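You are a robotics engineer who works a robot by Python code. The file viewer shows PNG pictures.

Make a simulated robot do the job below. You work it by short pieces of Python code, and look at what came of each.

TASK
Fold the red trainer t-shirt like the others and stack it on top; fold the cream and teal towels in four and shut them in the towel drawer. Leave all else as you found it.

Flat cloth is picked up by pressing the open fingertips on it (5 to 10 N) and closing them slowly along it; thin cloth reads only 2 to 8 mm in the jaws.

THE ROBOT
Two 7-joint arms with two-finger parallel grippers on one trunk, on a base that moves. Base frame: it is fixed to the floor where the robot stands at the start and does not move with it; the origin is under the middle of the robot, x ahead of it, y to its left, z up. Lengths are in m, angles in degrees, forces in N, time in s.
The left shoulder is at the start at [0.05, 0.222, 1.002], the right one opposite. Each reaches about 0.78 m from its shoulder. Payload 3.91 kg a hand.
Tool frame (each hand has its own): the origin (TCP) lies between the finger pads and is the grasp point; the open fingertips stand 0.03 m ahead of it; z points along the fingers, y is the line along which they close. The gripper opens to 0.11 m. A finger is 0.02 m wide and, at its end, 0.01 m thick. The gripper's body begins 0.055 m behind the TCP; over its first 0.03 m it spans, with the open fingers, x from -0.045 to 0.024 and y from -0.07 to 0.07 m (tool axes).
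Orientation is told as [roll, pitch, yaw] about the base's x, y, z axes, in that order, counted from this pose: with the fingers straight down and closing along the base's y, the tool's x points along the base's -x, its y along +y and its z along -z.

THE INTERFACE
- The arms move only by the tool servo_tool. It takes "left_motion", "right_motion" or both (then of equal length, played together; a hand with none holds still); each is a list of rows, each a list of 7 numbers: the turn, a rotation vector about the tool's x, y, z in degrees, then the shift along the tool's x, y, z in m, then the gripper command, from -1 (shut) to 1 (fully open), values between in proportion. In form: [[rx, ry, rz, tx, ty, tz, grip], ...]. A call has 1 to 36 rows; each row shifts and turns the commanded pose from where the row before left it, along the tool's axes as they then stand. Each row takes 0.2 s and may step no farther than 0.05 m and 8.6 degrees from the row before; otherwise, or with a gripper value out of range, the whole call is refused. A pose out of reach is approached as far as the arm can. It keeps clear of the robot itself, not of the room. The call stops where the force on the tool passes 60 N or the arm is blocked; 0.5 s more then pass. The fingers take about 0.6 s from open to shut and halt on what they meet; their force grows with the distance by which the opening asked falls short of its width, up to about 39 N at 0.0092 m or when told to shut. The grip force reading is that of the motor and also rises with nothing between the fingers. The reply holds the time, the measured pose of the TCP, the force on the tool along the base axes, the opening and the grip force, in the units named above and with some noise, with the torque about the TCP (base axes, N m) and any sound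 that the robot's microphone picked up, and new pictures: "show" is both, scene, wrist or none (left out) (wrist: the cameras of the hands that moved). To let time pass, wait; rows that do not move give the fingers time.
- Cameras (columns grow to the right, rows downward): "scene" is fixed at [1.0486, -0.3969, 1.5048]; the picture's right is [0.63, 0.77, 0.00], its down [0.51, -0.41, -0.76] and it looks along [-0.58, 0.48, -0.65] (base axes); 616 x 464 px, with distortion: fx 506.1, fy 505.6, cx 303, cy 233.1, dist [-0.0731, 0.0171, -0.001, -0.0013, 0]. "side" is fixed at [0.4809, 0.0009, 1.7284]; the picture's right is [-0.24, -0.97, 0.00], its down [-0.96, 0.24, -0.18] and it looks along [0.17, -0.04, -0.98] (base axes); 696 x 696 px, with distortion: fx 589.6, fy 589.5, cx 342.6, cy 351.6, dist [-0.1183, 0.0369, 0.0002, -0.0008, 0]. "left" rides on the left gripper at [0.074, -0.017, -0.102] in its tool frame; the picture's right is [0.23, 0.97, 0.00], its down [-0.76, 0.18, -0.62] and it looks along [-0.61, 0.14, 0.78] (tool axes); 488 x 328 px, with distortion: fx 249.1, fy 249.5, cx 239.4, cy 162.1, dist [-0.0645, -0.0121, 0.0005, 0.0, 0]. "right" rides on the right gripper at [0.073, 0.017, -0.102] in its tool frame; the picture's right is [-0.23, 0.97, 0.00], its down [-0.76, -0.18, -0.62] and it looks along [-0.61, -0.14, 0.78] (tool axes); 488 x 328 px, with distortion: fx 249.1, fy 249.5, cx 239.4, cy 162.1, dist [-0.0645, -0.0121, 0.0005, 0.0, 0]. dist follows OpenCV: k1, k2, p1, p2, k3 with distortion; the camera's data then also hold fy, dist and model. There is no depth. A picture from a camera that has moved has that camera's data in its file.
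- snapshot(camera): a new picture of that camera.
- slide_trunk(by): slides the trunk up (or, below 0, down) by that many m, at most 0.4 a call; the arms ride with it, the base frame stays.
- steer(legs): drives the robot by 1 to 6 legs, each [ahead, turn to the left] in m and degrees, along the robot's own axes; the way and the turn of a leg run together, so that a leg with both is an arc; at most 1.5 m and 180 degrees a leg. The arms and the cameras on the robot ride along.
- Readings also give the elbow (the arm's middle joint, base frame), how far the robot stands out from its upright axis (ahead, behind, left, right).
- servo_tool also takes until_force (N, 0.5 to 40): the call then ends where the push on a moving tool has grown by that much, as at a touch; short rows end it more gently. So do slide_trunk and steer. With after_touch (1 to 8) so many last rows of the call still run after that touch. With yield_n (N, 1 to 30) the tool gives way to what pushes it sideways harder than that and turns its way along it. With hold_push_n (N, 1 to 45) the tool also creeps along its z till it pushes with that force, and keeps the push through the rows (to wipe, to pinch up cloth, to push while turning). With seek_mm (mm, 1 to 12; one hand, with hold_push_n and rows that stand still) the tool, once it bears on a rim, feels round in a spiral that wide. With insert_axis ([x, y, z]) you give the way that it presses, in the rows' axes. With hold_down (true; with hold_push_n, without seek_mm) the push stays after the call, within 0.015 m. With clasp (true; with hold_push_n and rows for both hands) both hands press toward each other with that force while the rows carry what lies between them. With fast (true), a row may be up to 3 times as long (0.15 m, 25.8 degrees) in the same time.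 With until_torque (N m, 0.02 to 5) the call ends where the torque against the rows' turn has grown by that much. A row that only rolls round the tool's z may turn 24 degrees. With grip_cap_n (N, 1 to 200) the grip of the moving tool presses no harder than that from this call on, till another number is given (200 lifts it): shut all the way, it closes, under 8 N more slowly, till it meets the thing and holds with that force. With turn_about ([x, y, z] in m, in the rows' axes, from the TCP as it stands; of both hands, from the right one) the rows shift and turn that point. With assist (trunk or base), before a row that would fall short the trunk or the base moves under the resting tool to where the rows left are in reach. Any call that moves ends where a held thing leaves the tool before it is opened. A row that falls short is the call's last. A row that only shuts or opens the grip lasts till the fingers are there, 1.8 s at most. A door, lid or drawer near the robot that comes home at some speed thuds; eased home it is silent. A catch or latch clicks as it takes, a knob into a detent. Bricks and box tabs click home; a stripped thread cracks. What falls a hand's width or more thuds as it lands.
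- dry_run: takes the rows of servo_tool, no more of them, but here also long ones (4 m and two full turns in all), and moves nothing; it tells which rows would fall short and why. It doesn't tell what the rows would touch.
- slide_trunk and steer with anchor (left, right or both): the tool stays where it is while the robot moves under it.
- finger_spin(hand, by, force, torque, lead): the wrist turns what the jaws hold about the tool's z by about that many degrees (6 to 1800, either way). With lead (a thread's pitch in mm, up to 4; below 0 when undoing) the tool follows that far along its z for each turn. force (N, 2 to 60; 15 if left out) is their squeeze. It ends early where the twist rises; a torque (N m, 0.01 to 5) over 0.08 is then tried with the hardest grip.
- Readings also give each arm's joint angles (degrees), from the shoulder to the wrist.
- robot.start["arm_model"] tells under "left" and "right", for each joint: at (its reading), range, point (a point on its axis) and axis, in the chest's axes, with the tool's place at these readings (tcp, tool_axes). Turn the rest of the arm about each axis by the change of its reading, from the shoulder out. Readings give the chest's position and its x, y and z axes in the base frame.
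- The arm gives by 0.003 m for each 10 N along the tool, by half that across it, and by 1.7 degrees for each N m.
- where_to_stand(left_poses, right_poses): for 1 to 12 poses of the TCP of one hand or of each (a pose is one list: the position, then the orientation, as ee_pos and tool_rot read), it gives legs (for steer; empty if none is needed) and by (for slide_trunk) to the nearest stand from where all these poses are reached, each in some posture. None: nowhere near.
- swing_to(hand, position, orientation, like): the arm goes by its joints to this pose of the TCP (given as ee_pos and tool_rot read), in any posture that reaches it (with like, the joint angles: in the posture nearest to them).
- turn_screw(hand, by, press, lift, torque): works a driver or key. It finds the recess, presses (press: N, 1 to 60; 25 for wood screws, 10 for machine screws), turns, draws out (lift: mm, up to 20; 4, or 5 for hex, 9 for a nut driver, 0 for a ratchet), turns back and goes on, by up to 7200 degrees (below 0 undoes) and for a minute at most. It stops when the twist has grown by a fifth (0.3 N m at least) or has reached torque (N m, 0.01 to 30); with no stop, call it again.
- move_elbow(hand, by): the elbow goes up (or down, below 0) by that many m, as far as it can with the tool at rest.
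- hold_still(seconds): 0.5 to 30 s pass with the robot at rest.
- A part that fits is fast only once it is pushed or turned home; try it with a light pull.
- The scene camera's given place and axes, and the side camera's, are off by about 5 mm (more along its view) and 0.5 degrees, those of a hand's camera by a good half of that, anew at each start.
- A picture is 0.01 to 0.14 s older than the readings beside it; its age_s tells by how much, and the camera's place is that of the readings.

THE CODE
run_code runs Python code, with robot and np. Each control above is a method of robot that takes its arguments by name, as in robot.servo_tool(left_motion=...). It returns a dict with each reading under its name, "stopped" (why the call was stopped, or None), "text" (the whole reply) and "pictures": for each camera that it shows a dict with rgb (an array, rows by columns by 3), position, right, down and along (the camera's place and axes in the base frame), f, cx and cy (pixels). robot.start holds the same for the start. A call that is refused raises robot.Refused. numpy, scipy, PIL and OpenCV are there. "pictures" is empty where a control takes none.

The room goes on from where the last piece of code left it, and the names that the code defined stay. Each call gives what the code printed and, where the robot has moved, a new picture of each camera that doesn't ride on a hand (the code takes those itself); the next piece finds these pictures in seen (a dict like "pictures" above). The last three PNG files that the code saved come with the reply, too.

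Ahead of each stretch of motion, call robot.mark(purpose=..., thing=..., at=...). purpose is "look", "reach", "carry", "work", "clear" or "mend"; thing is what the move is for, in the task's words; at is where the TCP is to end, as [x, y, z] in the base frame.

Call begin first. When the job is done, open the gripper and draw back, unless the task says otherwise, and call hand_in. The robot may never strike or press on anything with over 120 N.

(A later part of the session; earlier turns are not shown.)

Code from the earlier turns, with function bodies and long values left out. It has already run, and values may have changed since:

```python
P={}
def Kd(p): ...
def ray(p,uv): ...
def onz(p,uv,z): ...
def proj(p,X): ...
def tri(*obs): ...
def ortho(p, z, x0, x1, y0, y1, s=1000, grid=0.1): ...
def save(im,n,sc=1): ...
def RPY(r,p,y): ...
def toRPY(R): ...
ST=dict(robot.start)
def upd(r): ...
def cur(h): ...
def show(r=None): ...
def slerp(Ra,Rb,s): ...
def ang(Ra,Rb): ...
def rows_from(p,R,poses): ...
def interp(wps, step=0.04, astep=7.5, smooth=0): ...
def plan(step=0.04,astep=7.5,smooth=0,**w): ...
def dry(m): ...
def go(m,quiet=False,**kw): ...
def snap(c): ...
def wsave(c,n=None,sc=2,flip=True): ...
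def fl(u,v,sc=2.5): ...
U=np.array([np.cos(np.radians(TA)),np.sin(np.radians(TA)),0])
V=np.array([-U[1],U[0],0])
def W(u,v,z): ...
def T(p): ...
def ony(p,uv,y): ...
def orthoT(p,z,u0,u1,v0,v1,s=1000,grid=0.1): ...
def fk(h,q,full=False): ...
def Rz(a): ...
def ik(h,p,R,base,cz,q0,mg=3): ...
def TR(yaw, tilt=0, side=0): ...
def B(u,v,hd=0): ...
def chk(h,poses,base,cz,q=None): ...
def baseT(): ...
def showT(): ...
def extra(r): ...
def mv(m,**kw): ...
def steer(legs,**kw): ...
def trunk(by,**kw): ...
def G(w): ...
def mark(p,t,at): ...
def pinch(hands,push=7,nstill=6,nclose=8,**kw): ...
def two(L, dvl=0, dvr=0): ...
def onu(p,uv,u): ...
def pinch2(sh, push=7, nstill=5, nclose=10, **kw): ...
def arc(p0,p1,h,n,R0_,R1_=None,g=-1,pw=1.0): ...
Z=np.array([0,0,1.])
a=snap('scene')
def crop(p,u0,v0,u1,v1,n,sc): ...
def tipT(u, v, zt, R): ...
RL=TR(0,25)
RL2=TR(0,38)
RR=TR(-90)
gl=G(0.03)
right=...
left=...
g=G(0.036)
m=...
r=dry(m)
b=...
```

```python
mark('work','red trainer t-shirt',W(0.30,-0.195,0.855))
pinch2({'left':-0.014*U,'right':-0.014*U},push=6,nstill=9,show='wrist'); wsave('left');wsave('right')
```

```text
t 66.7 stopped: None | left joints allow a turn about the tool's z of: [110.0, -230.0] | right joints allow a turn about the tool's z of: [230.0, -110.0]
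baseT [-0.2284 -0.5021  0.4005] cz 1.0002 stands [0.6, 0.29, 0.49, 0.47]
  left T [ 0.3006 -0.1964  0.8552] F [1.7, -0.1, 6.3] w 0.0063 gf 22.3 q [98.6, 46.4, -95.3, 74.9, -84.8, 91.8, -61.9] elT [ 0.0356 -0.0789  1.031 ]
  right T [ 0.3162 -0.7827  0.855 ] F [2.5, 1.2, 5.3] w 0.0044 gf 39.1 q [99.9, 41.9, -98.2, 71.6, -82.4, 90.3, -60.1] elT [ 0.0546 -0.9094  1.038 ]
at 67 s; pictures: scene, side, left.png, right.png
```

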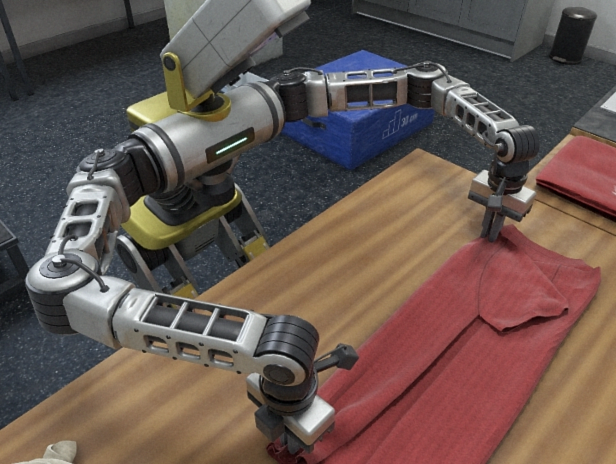

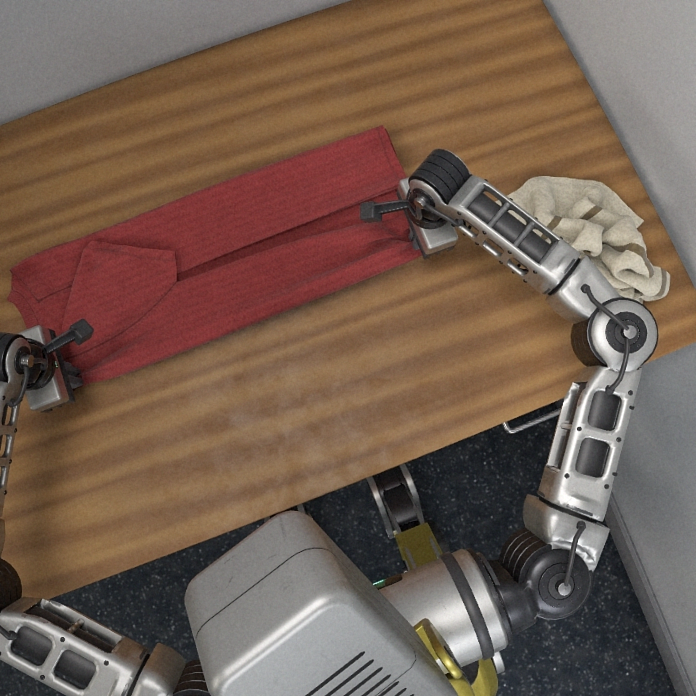

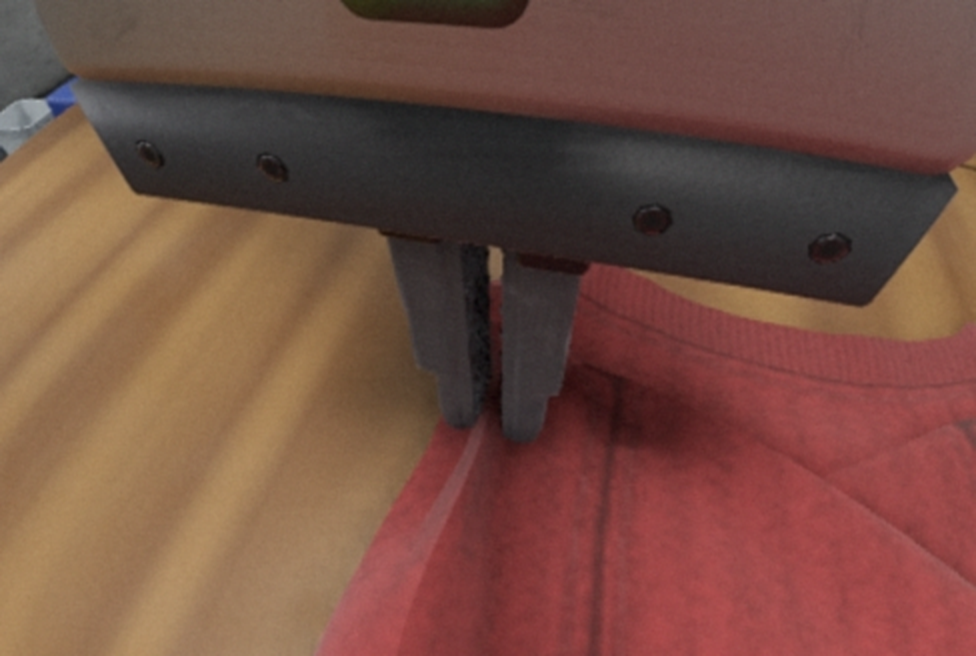

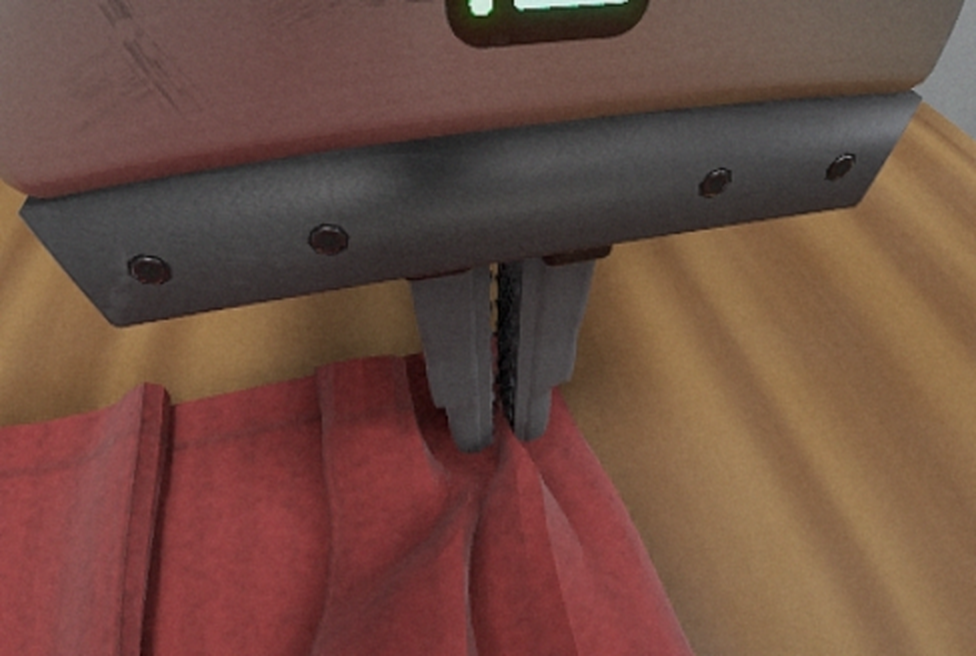

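```python
m=plan(step=0.02,smooth=1,left=[(W(0.28,-0.195,0.866),TR(90)),(W(0.085,-0.173,0.864),TR(90))],right=[(W(0.29,-0.783,0.866),TR(-90)),(W(0.085,-0.763,0.864),TR(-90))])
r=dry(m)
if 'every row is in reach' in r['text']:
    mark('work','red trainer t-shirt',W(0.085,-0.173,0.864))
    mv(m,show='wrist'); wsave('left');wsave('right')
    b=snap('side'); save(orthoT(b,0.828,-0.05,0.5,-1.0,0.0,s=1400,grid=0.05),'o1.png')
```

```text
every row is in reach
t 69.9 stopped: None | left joints allow a turn about the tool's z of: [120.0, -210.0] | right joints allow a turn about the tool's z of: [200.0, -140.0]
baseT [-0.2284 -0.5021  0.4005] cz 0.9993 stands [0.37, 0.29, 0.58, 0.56]
  left T [ 0.085  -0.1728  0.8627] F [-0.5, -1.2, -0.8] w 0.0061 gf 22.3 q [102.0, 83.5, -90.7, 127.7, -81.5, 98.5, -45.5] elT [-0.1305  0.012   1.01  ]
  right T [ 0.085  -0.7642  0.8619] F [2.3, 1.3, 0.8] w 0.0044 gf 39.0 q [107.3, 72.7, -96.5, 132.9, -79.5, 94.1, -29.4] elT [-0.0728 -1.0036  1.029 ]
at 70 s; pictures: scene, side, left.png, right.png, o1.png
```

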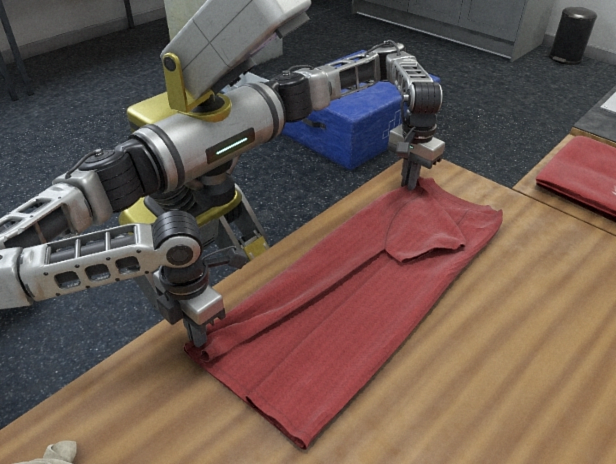

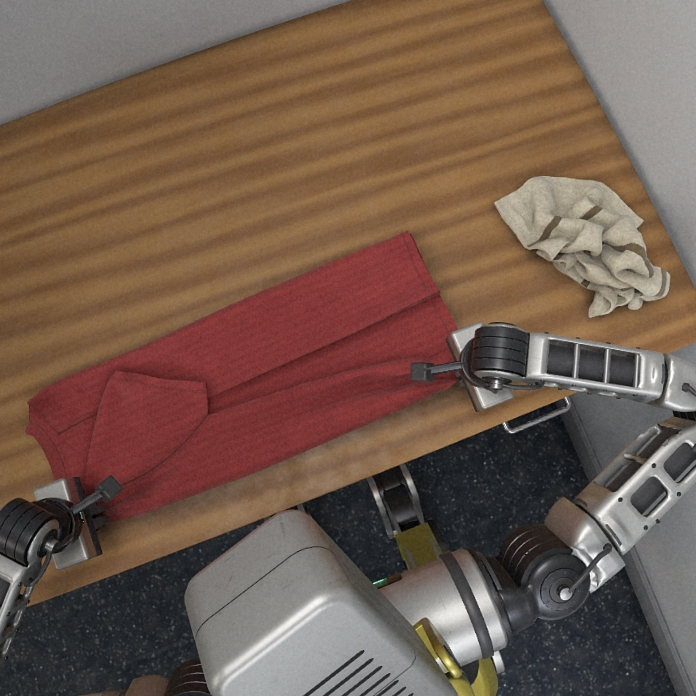

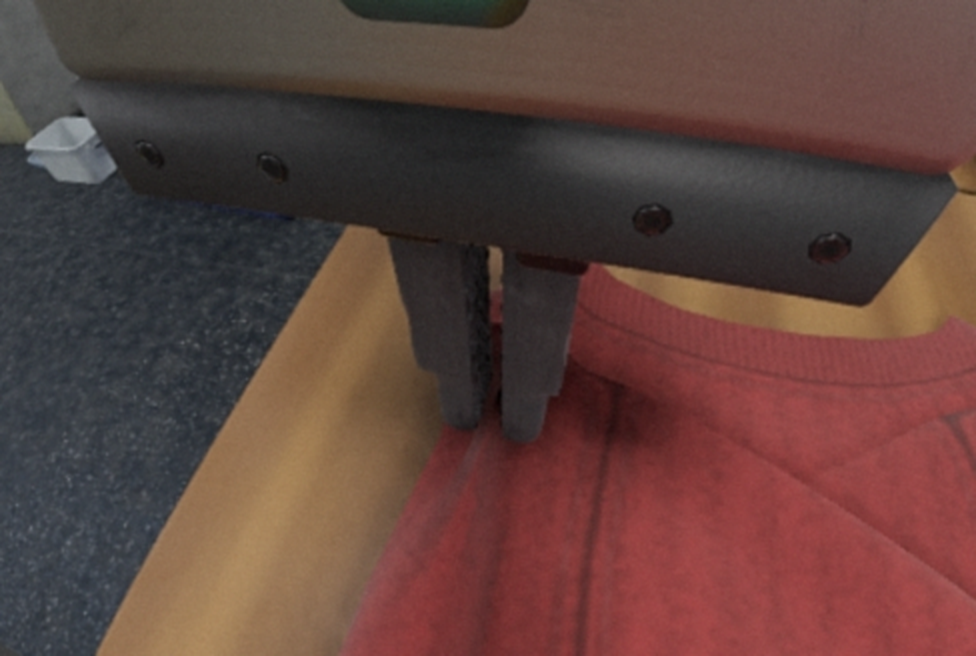

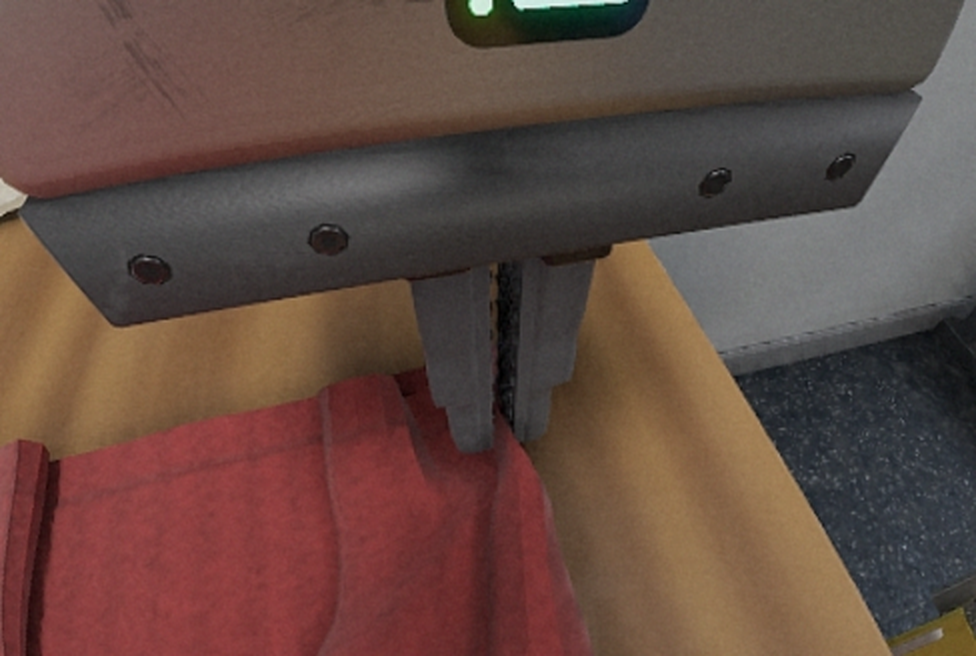

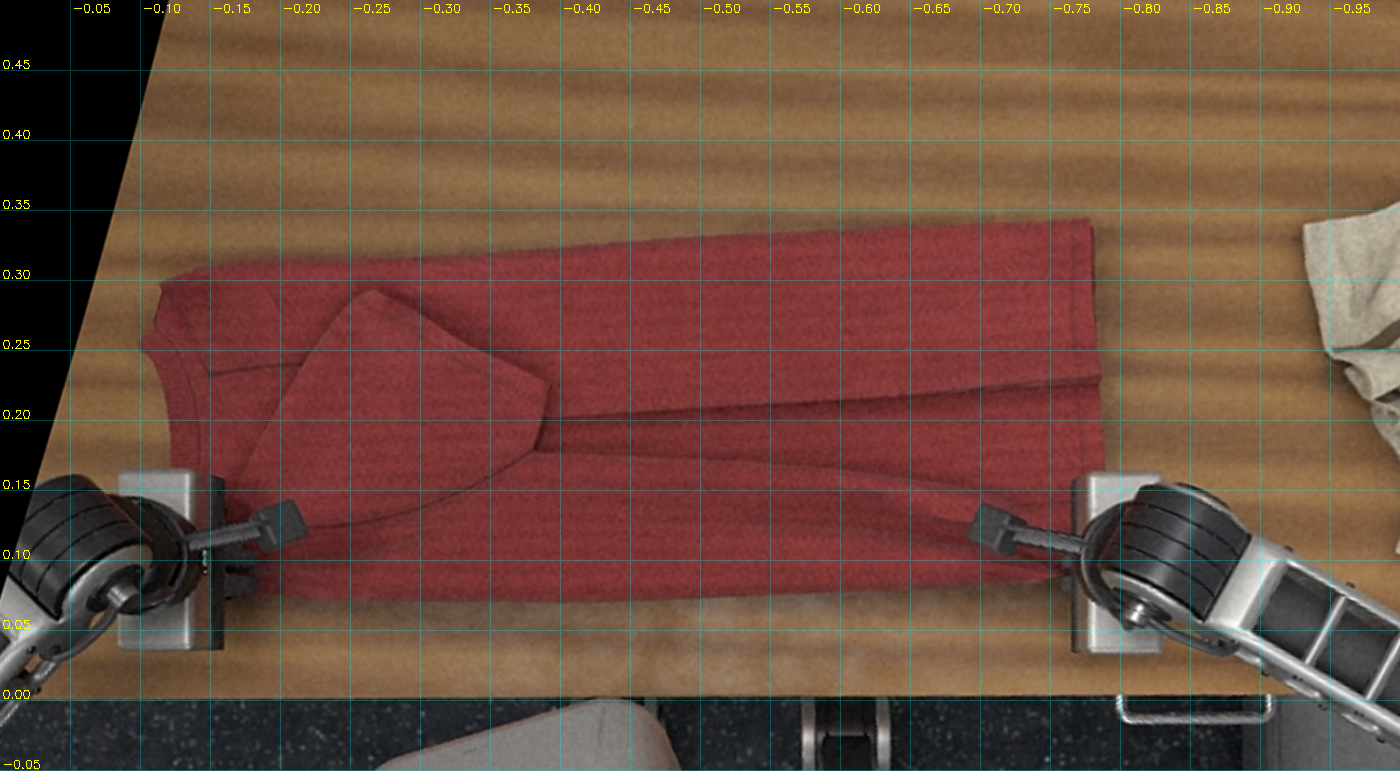

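```python
pl,Rl=cur('left');pr,Rr_=cur('right')
g=G(0.04)
def rel(p,R): return [(p-0.005*U,R,G(0.016)),(p-0.012*U+0.002*Z,R,G(0.028)),(p-0.024*U+0.006*Z,R,g),(p-0.028*U+0.04*Z,R,g)]
m=plan(step=0.04,astep=8,left=rel(pl,Rl)+[(W(0.16,-0.28,0.99),TR(45),g)],right=rel(pr,Rr_)+[(W(0.10,-0.80,0.98),TR(-45),g)])
r=dry(m)
if 'every row is in reach' in r['text']:
    mark('clear','red trainer t-shirt',W(0.16,-0.28,0.99))
    mv(m,show='wrist'); wsave('right')
    b=snap('side'); save(orthoT(b,0.828,-0.05,0.5,-1.0,0.0,s=1400,grid=0.05),'o1.png')
    a=snap('scene'); save(orthoT(a,0.828,-0.05,0.5,-1.0,0.0,s=1400,grid=0.05),'o2.png')
```

```text
every row is in reach
t 72.5 stopped: None | left joints allow a turn about the tool's z of: [90.0, -270.0] | right joints allow a turn about the tool's z of: [260.0, -90.0]
baseT [-0.2285 -0.5021  0.4005] cz 0.9998 stands [0.45, 0.29, 0.51, 0.56]
  left T [ 0.159  -0.2798  0.9906] F [-1.4, -1.7, -1.0] w 0.0401 gf 0.1 q [115.9, 51.7, -87.4, 105.9, -67.5, 107.2, -77.5] elT [-0.0022 -0.0592  1.088 ]
  right T [ 0.1004 -0.8003  0.9793] F [0.3, 1.2, -0.8] w 0.0405 gf 0.0 q [117.9, 70.8, -86.1, 118.3, -66.1, 111.8, -82.2] elT [-0.0735 -1.0005  1.056 ]
at 73 s; pictures: scene, side, right.png, o1.png, o2.png
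```

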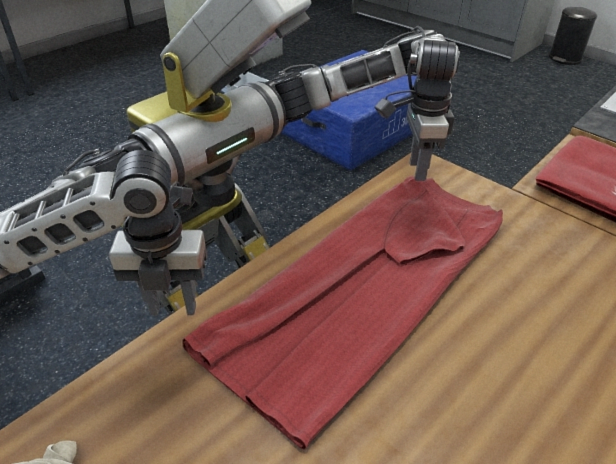

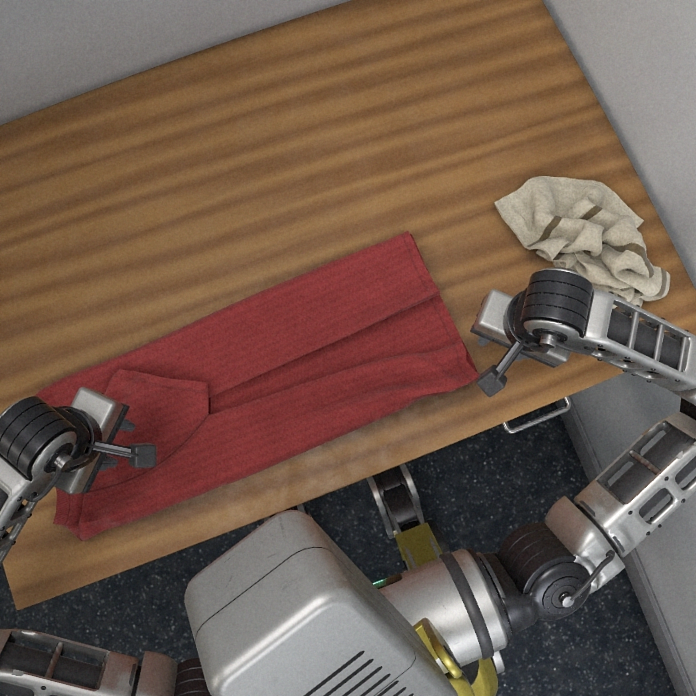

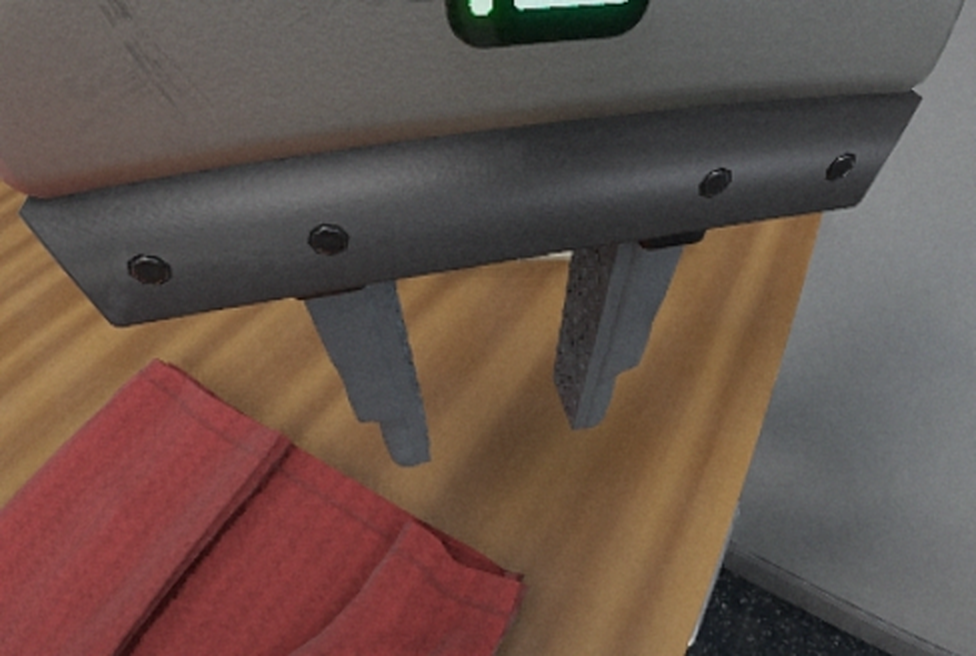

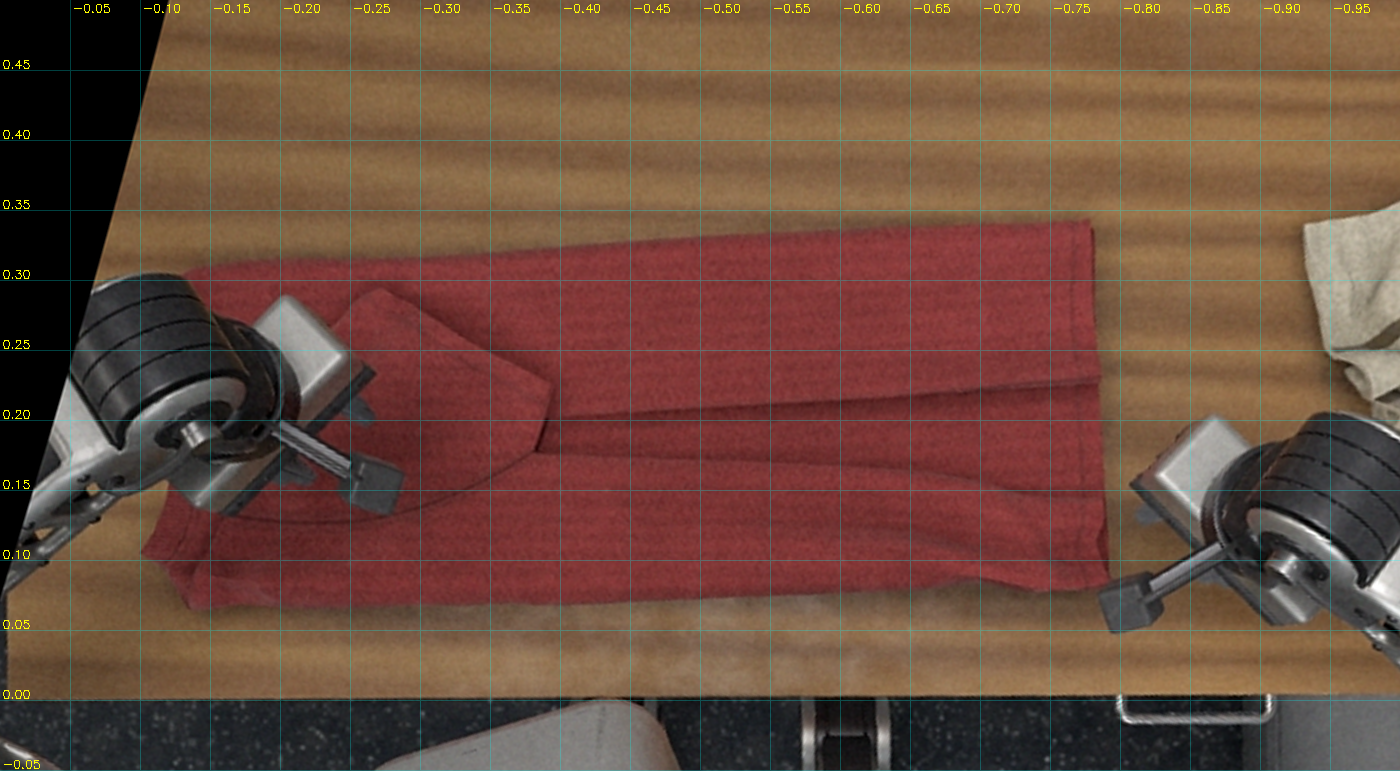

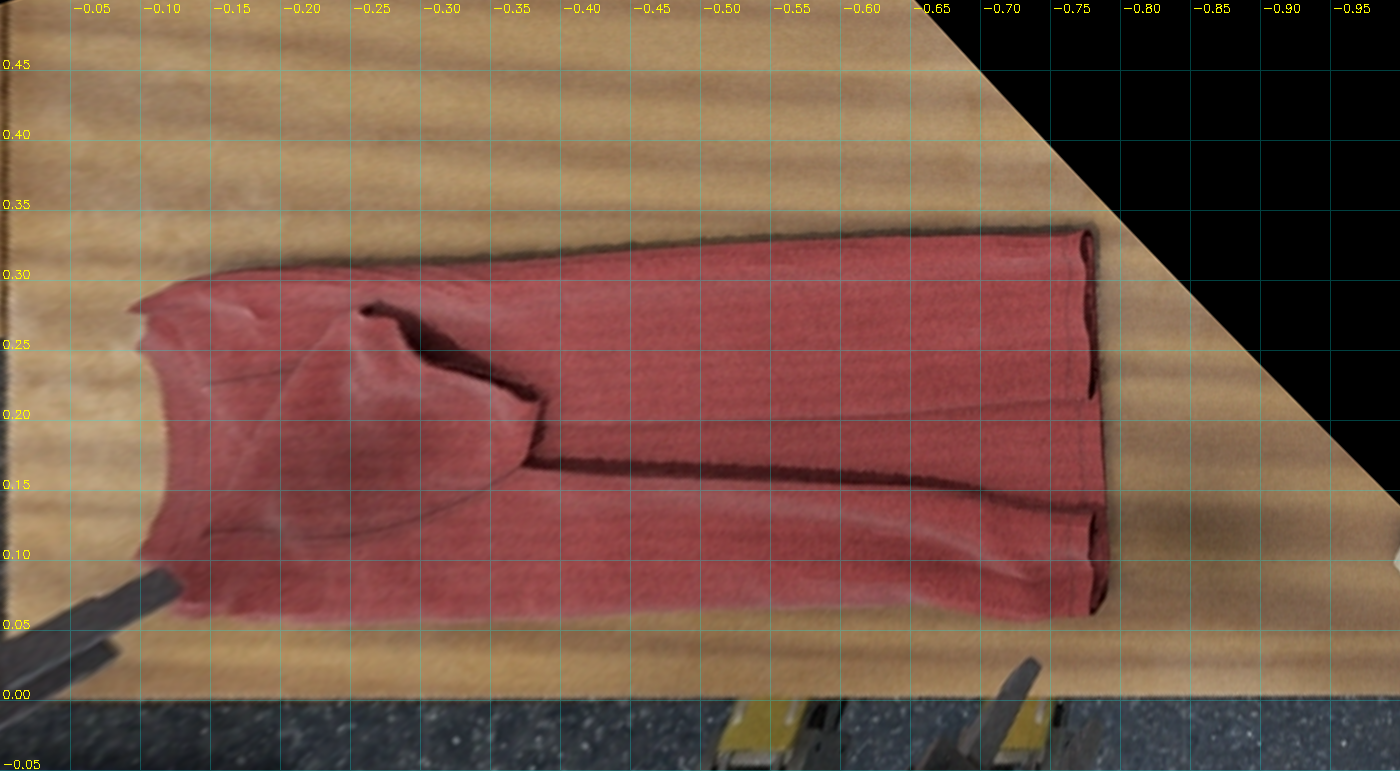

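```python
def virt(L,vb):
    # poses as they would lie relative to the robot if it stood at vb (table u,v,heading)
    b=ST['robot x, y, heading']; v=B(*vb); D=Rz(b[2]-v[2])
    return [(D@(np.array(x[0])-[v[0],v[1],0])+[b[0],b[1],0],D@x[1],*x[2:]) for x in L]
def vdry(vb,**w):
    m=plan(step=0.12,astep=30,**{h:virt(L,vb) for h,L in w.items()})
    n=len(next(iter(m.values())))
    r=robot.dry_run(**m); print(vb,n,r['text'][:420]); return r
for vb in[(-0.228,-0.502,-20),(-0.228,-0.502,-30),(-0.26,-0.47,-20),(-0.24,-0.44,-25)]:
  for ve in(-0.36,-0.28):
    print(ve,end=' ')
    vdry(vb,left=[(W(0.305,-0.76,0.90),TR(0,28)),(W(0.305,-0.76,0.85),TR(0,28)),(W(0.305,-0.72,1.15),TR(0,28)),(W(0.30,ve,0.88),TR(0,10))],
        right=[(W(0.102,-0.767,0.90),TR(0)),(W(0.102,-0.767,0.853),TR(0)),(W(0.102,-0.727,1.15),TR(0,20)),(W(0.095,ve,0.88),TR(0,10))])
```

```text
-0.36 (-0.228, -0.502, -20) 11 left hand would fall short: row 7 (row 7: the arm would meet the robot's body; short by 0.057 m and 0.0 degrees; another posture of the arm reaches the last pose; with assist the robot looks for a place from which the rows are in reach)
right hand would fall short: row 11 (row 11: the arm would meet the robot's body; short by 0.057 m and 1.0 degrees; no clear posture reaches the last pose from here; it does with the 
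-0.28 (-0.228, -0.502, -20) 12 left hand would fall short: row 7 (row 7: the arm would meet the robot's body; short by 0.057 m and 0.0 degrees; another posture of the arm reaches the last pose; with assist the robot looks for a place from which the rows are in reach)
right hand would fall short: row 11, 12 (row 11: the arm would meet the robot's body; short by 0.038 m and 1.0 degrees; no clear posture reaches the last pose from here; with assist t
-0.36 (-0.228, -0.502, -30) 11 right hand would fall short: row 11 (row 11: the arm would meet the robot's body; short by 0.113 m and 3.0 degrees; no clear posture reaches the last pose from here; it does with the tool turned by [23.0, 18.0, 5.0] degrees about the base axes; with assist the robot looks for a place from which the rows are in reach)
-0.28 (-0.228, -0.502, -30) 12 right hand would fall short: row 11, 12 (row 11: the arm would meet the robot's body; short by 0.096 m and 2.0 degrees; no clear posture reaches the last pose from here; with assist the robot looks for a place from which the rows are in reach)
-0.36 (-0.26, -0.47, -20) 12 left hand would fall short: row 4, 5, 6, 7, 8, 9 (row 4: joint 2 at its end (1 is at the shoulder); short by 0.02 m and 2.0 degrees; another posture of the arm reaches the last pose; with assist the robot looks for a place from which the rows are in reach)
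right hand would fall short: row 12 (row 12: joint 2 at its end (1 is at the shoulder); short by 0.018 m and 0.0 degrees; no clear posture reaches the last pose fr
-0.28 (-0.26, -0.47, -20) 13 left hand would fall short: row 4, 5, 6, 7, 8, 9 (row 4: joint 2 at its end (1 is at the shoulder); short by 0.02 m and 2.0 degrees; another posture of the arm reaches the last pose; with assist the robot looks for a place from which the rows are in reach)
right hand would fall short: row 12, 13 (row 12: joint 2 at its end (1 is at the shoulder); short by 0.012 m and 0.0 degrees; no clear posture reaches the last pos
-0.36 (-0.24, -0.44, -25) 12 left hand would fall short: row 4, 5, 6, 7, 8, 9 (row 4: joint 2 at its end (1 is at the shoulder); short by 0.012 m and 1.0 degrees; another posture of the arm reaches the last pose; with assist the robot looks for a place from which the rows are in reach)
right hand would fall short: row 12 (row 12: joint 2 at its end (1 is at the shoulder); short by 0.006 m and 0.0 degrees; no clear posture reaches the last pose f
-0.28 (-0.24, -0.44, -25) 13 left hand would fall short: row 4, 5, 6, 7, 8, 9 (row 4: joint 2 at its end (1 is at the shoulder); short by 0.012 m and 1.0 degrees; another posture of the arm reaches the last pose; with assist the robot looks for a place from which the rows are in reach)
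right hand would fall short: row 13 (row 13: the arm would meet the robot's body; short by 0.103 m and 2.0 degrees; no clear posture reaches the last pose from he
at 73 s; pictures: scene, side
```

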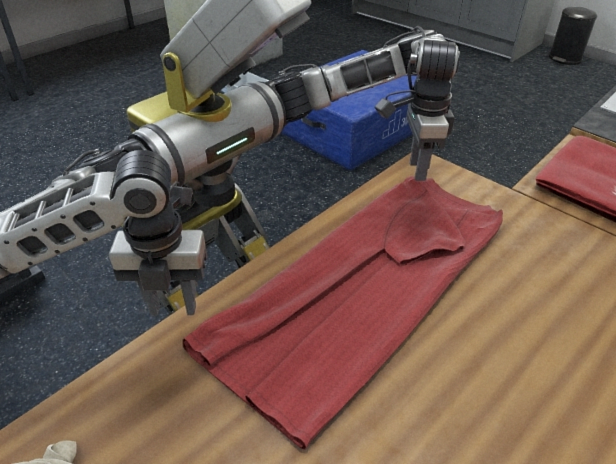

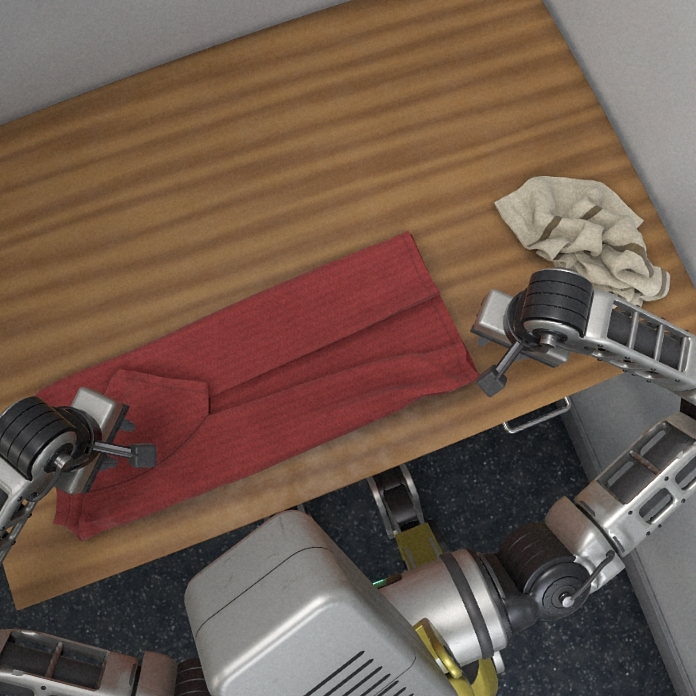

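```python
def vdry(vb,dz=0,n=300,**w):
    w={h:[(np.array(x[0])-[0,0,dz],*x[1:]) for x in L] for h,L in w.items()}
    m=plan(step=0.12,astep=30,**{h:virt(L,vb) for h,L in w.items()})
    r=robot.dry_run(**m); print(vb,dz,len(next(iter(m.values()))),' || '.join(l.split(';')[0]+';'+l.split(';')[1] if ';' in l else l for l in r['text'].split('\n'))[:n]); return r
for vb in[(-0.228,-0.502,-25),(-0.26,-0.52,-25),(-0.26,-0.52,-15)]:
 for dz in(0,0.08):
  for ve in(-0.34,-0.26):
    print(ve,end=' ')
    vdry(vb,dz,left=[(W(0.305,-0.76,0.90),TR(0,28)),(W(0.305,-0.76,0.85),TR(0,28)),(W(0.305,-0.70,1.12),TR(0,28,10)),(W(0.30,ve,0.88),TR(0,10,35))],
        right=[(W(0.102,-0.767,0.90),TR(0)),(W(0.102,-0.767,0.853),TR(0)),(W(0.102,-0.707,1.12),TR(0,20,10)),(W(0.095,ve,0.88),TR(0,0,40))])
```

```text
-0.34 (-0.228, -0.502, -25) 0 11 every row is in reach
-0.26 (-0.228, -0.502, -25) 0 12 right hand would fall short: row 12 (row 12: joint 2 at its end (1 is at the shoulder); short by 0.068 m and 4.0 degrees
-0.34 (-0.228, -0.502, -25) 0.08 11 every row is in reach
-0.26 (-0.228, -0.502, -25) 0.08 12 right hand would fall short: row 12 (row 12: joint 2 at its end (1 is at the shoulder); short by 0.07 m and 5.0 degrees
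-0.34 (-0.26, -0.52, -25) 0 11 every row is in reach
-0.26 (-0.26, -0.52, -25) 0 12 right hand would fall short: row 11, 12 (row 11: joint 2 at its end (1 is at the shoulder); short by 0.003 m and 0.0 degrees
-0.34 (-0.26, -0.52, -25) 0.08 11 every row is in reach
-0.26 (-0.26, -0.52, -25) 0.08 12 right hand would fall short: row 11, 12 (row 11: joint 2 at its end (1 is at the shoulder); short by 0.006 m and 0.0 degrees
-0.34 (-0.26, -0.52, -15) 0 12 left hand would fall short: row 7, 8, 9 (row 7: joint 2 at its end (1 is at the shoulder); short by 0.023 m and 1.0 degrees
-0.26 (-0.26, -0.52, -15) 0 13 left hand would fall short: row 7, 8, 9 (row 7: joint 2 at its end (1 is at the shoulder); short by 0.023 m and 1.0 degrees || right hand would fall short: row 13 (row 13: joint 2 at its end (1 is at the shoulder); short by 0.033 m and 2.0 degrees
-0.34 (-0.26, -0.52, -15) 0.08 12 left hand would fall short: row 8 (row 8: the arm would meet the robot's body; short by 0.003 m and 0.0 degrees
-0.26 (-0.26, -0.52, -15) 0.08 13 left hand would fall short: row 8 (row 8: the arm would meet the robot's body; short by 0.003 m and 0.0 degrees || right hand would fall short: row 13 (row 13: joint 2 at its end (1 is at the shoulder); short by 0.033 m and 2.0 degrees
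at 73 s; pictures: scene, side
```

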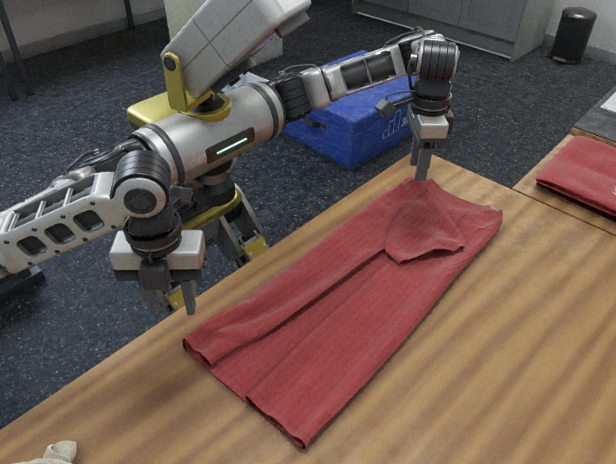

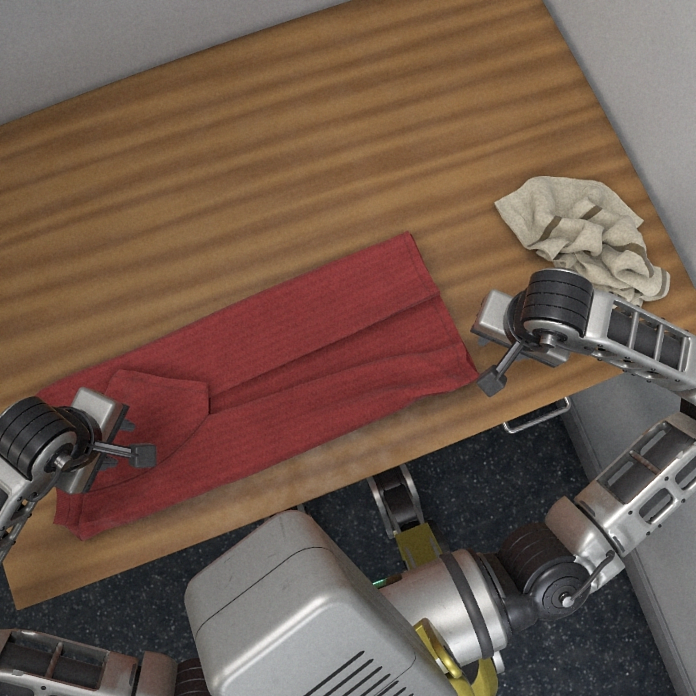

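```python
mark('reach','red trainer t-shirt',W(0.305,-0.76,0.87))
steer([[0,-25.5]])
g=G(0.036)
RLh=TR(2,26); RRh=TR(2)
m=plan(step=0.04,astep=8,smooth=1,left=[(tipT(0.316,-0.755,0.89,RLh),RLh,g),(tipT(0.316,-0.759,0.85,RLh),RLh,g)],right=[(tipT(0.103,-0.77,0.89,RRh),RRh,g),(tipT(0.103,-0.766,0.85,RRh),RRh,g)])
r=dry(m)
if 'every row is in reach' in r['text']:
    mv(m,show='wrist'); wsave('left');wsave('right')
```

```text
t 74.5 stopped: None | 
baseT [ -0.2291  -0.5062 -24.9995] cz 0.9998 stands [0.45, 0.29, 0.51, 0.56]
  left T [ 0.2173 -0.4683  0.9906] F [-2.0, -0.2, -0.7] w 0.0401 gf 0.0 q [115.8, 51.9, -87.2, 106.2, -67.7, 107.1, -77.3] elT [ 0.166  -0.1987  1.088 ]
  right T [-0.0591 -0.9129  0.9791] F [0.2, 0.4, -0.5] w 0.0405 gf 0.0 q [117.9, 70.9, -86.0, 118.4, -66.1, 111.8, -82.0] elT [-0.3014 -1.0189  1.055 ]
every row is in reach
t 77.3 stopped: None | left joints allow a turn about the tool's z of: [70.0, -270.0] | right joints allow a turn about the tool's z of: [330.0, -30.0]
baseT [ -0.2291  -0.5062 -24.9995] cz 0.9997 stands [0.62, 0.29, 0.29, 0.42]
  left T [ 0.3022 -0.7597  0.8818] F [-2.8, 0.7, 1.4] w 0.037 gf 0.0 q [101.5, -2.6, -99.6, 55.6, -100.8, 85.0, -94.6] elT [ 0.1589 -0.4779  1.056 ]
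  right T [ 0.1028 -0.7662  0.8801] F [0.2, -0.2, 0.2] w 0.0374 gf 0.0 q [100.6, 32.5, -89.5, 104.6, -79.6, 93.5, -134.6] elT [-0.1054 -0.9653  1.048 ]
at 77 s; pictures: scene, side, left.png, right.png
```

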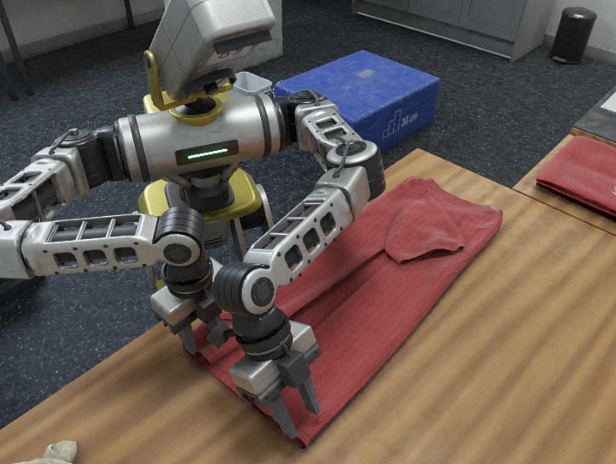

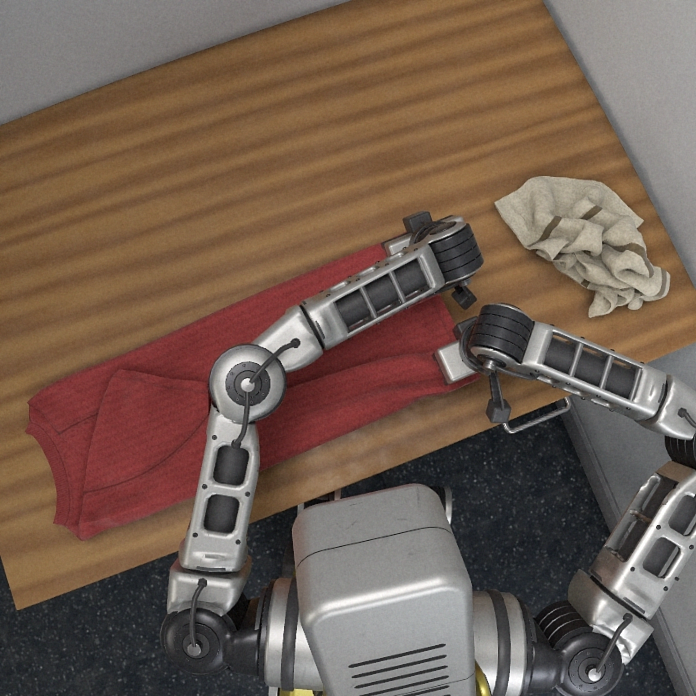

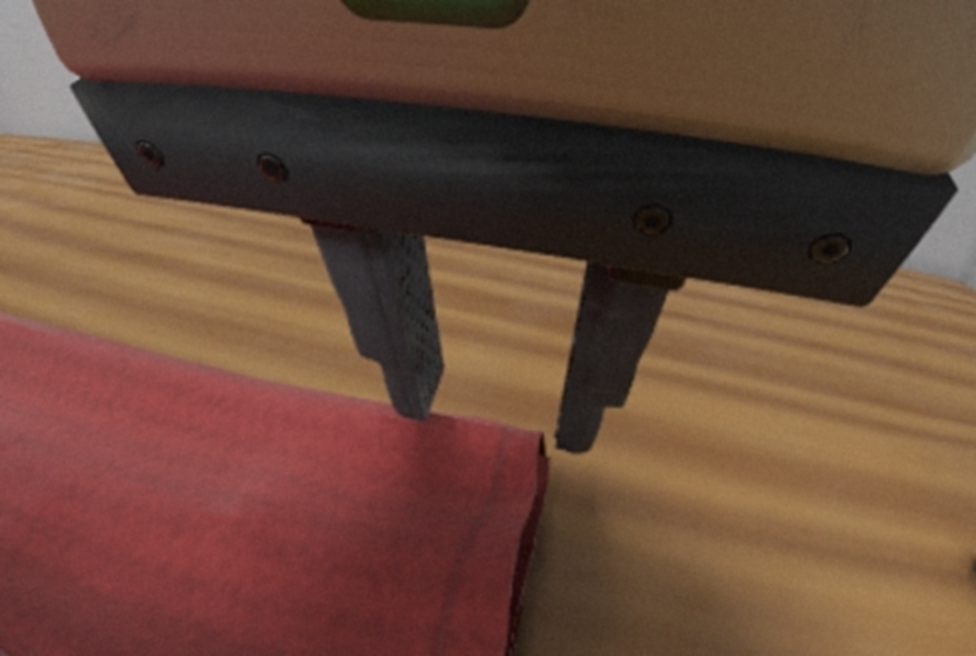

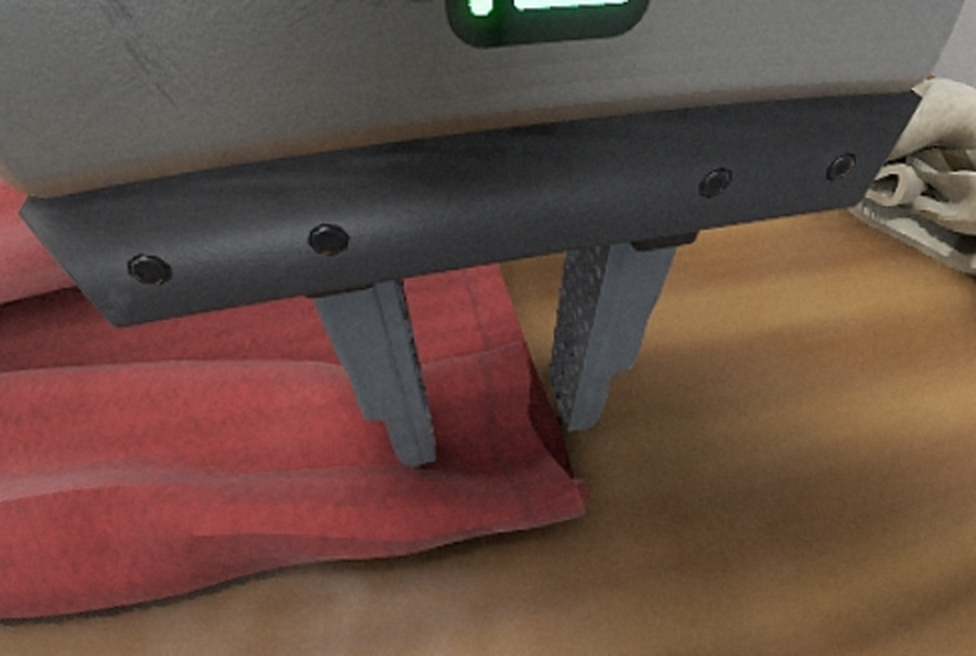

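```python
for n,c,uv,z in[('L corner top','left',(542,434),0.832),('L edge','left',(530,510),0.832),('L far side','left',(400,405),0.83),('R corner','right',(584,514),0.83),('R edge','right',(556,465),0.834),('R edge low','right',(565,440),0.824),('R side','right',(420,552),0.826)]:
    print(n,T(onz(P[c],fl(*uv,2),z)))
```

```text
L corner top [ 0.3377 -0.7731  0.832 ]
L edge [ 0.3005 -0.7753  0.832 ]
L far side [ 0.3374 -0.7188  0.83  ]
R corner [ 0.072  -0.7874  0.83  ]
R edge [ 0.0875 -0.7823  0.834 ]
R edge low [ 0.0997 -0.7898  0.824 ]
R side [ 0.0717 -0.7368  0.826 ]
at 77 s; pictures: none, as the robot has not moved
```

```python
mark('reach','red trainer t-shirt',tipT(0.316,-0.749,0.835,RLh))
mv(plan(step=0.012,left=[(tipT(0.316,-0.749,0.834,RLh),RLh)],right=[(tipT(0.098,-0.758,0.834,RRh),RRh)]))
mark('work','red trainer t-shirt',tipT(0.32,-0.737,0.825,RLh))
pinch2({'left':0.012*V,'right':0.012*V},push=7,nstill=6,show='wrist'); wsave('left');wsave('right')
```

```text
t 78.3 stopped: None | left joints allow a turn about the tool's z of: [80.0, -270.0] | right joints allow a turn about the tool's z of: [330.0, -40.0]
baseT [ -0.2291  -0.5062 -24.9995] cz 0.9996 stands [0.62, 0.29, 0.29, 0.42]
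  left T [ 0.3032 -0.7486  0.8648] F [-3.9, -1.1, 1.3] w 0.037 gf 0.1 q [100.3, 0.5, -100.4, 60.2, -101.6, 83.6, -92.4] elT [ 0.1687 -0.464   1.049 ]
  right T [ 0.0983 -0.7577  0.8636] F [0.6, 1.3, 0.2] w 0.0344 gf 0.1 q [99.3, 31.8, -90.7, 106.8, -81.6, 92.1, -132.1] elT [-0.1022 -0.9637  1.042 ]
t 82.1 stopped: None | left joints allow a turn about the tool's z of: [80.0, -270.0] | right joints allow a turn about the tool's z of: [330.0, -40.0]
baseT [ -0.2291  -0.5062 -24.9995] cz 0.9996 stands [0.61, 0.29, 0.29, 0.41]
  left T [ 0.3083 -0.7378  0.8553] F [-3.9, -0.7, 6.5] w 0.0023 gf 25.3 q [99.6, 2.9, -101.1, 63.2, -102.6, 82.4, -91.0] elT [ 0.1752 -0.4527  1.046 ]
  right T [ 0.0973 -0.7472  0.8549] F [1.0, -1.1, 6.7] w 0.003 gf 24.1 q [98.1, 30.7, -90.9, 107.5, -82.7, 91.0, -129.9] elT [-0.0968 -0.9604  1.037 ]
at 82 s; pictures: scene, side, left.png, right.png
```

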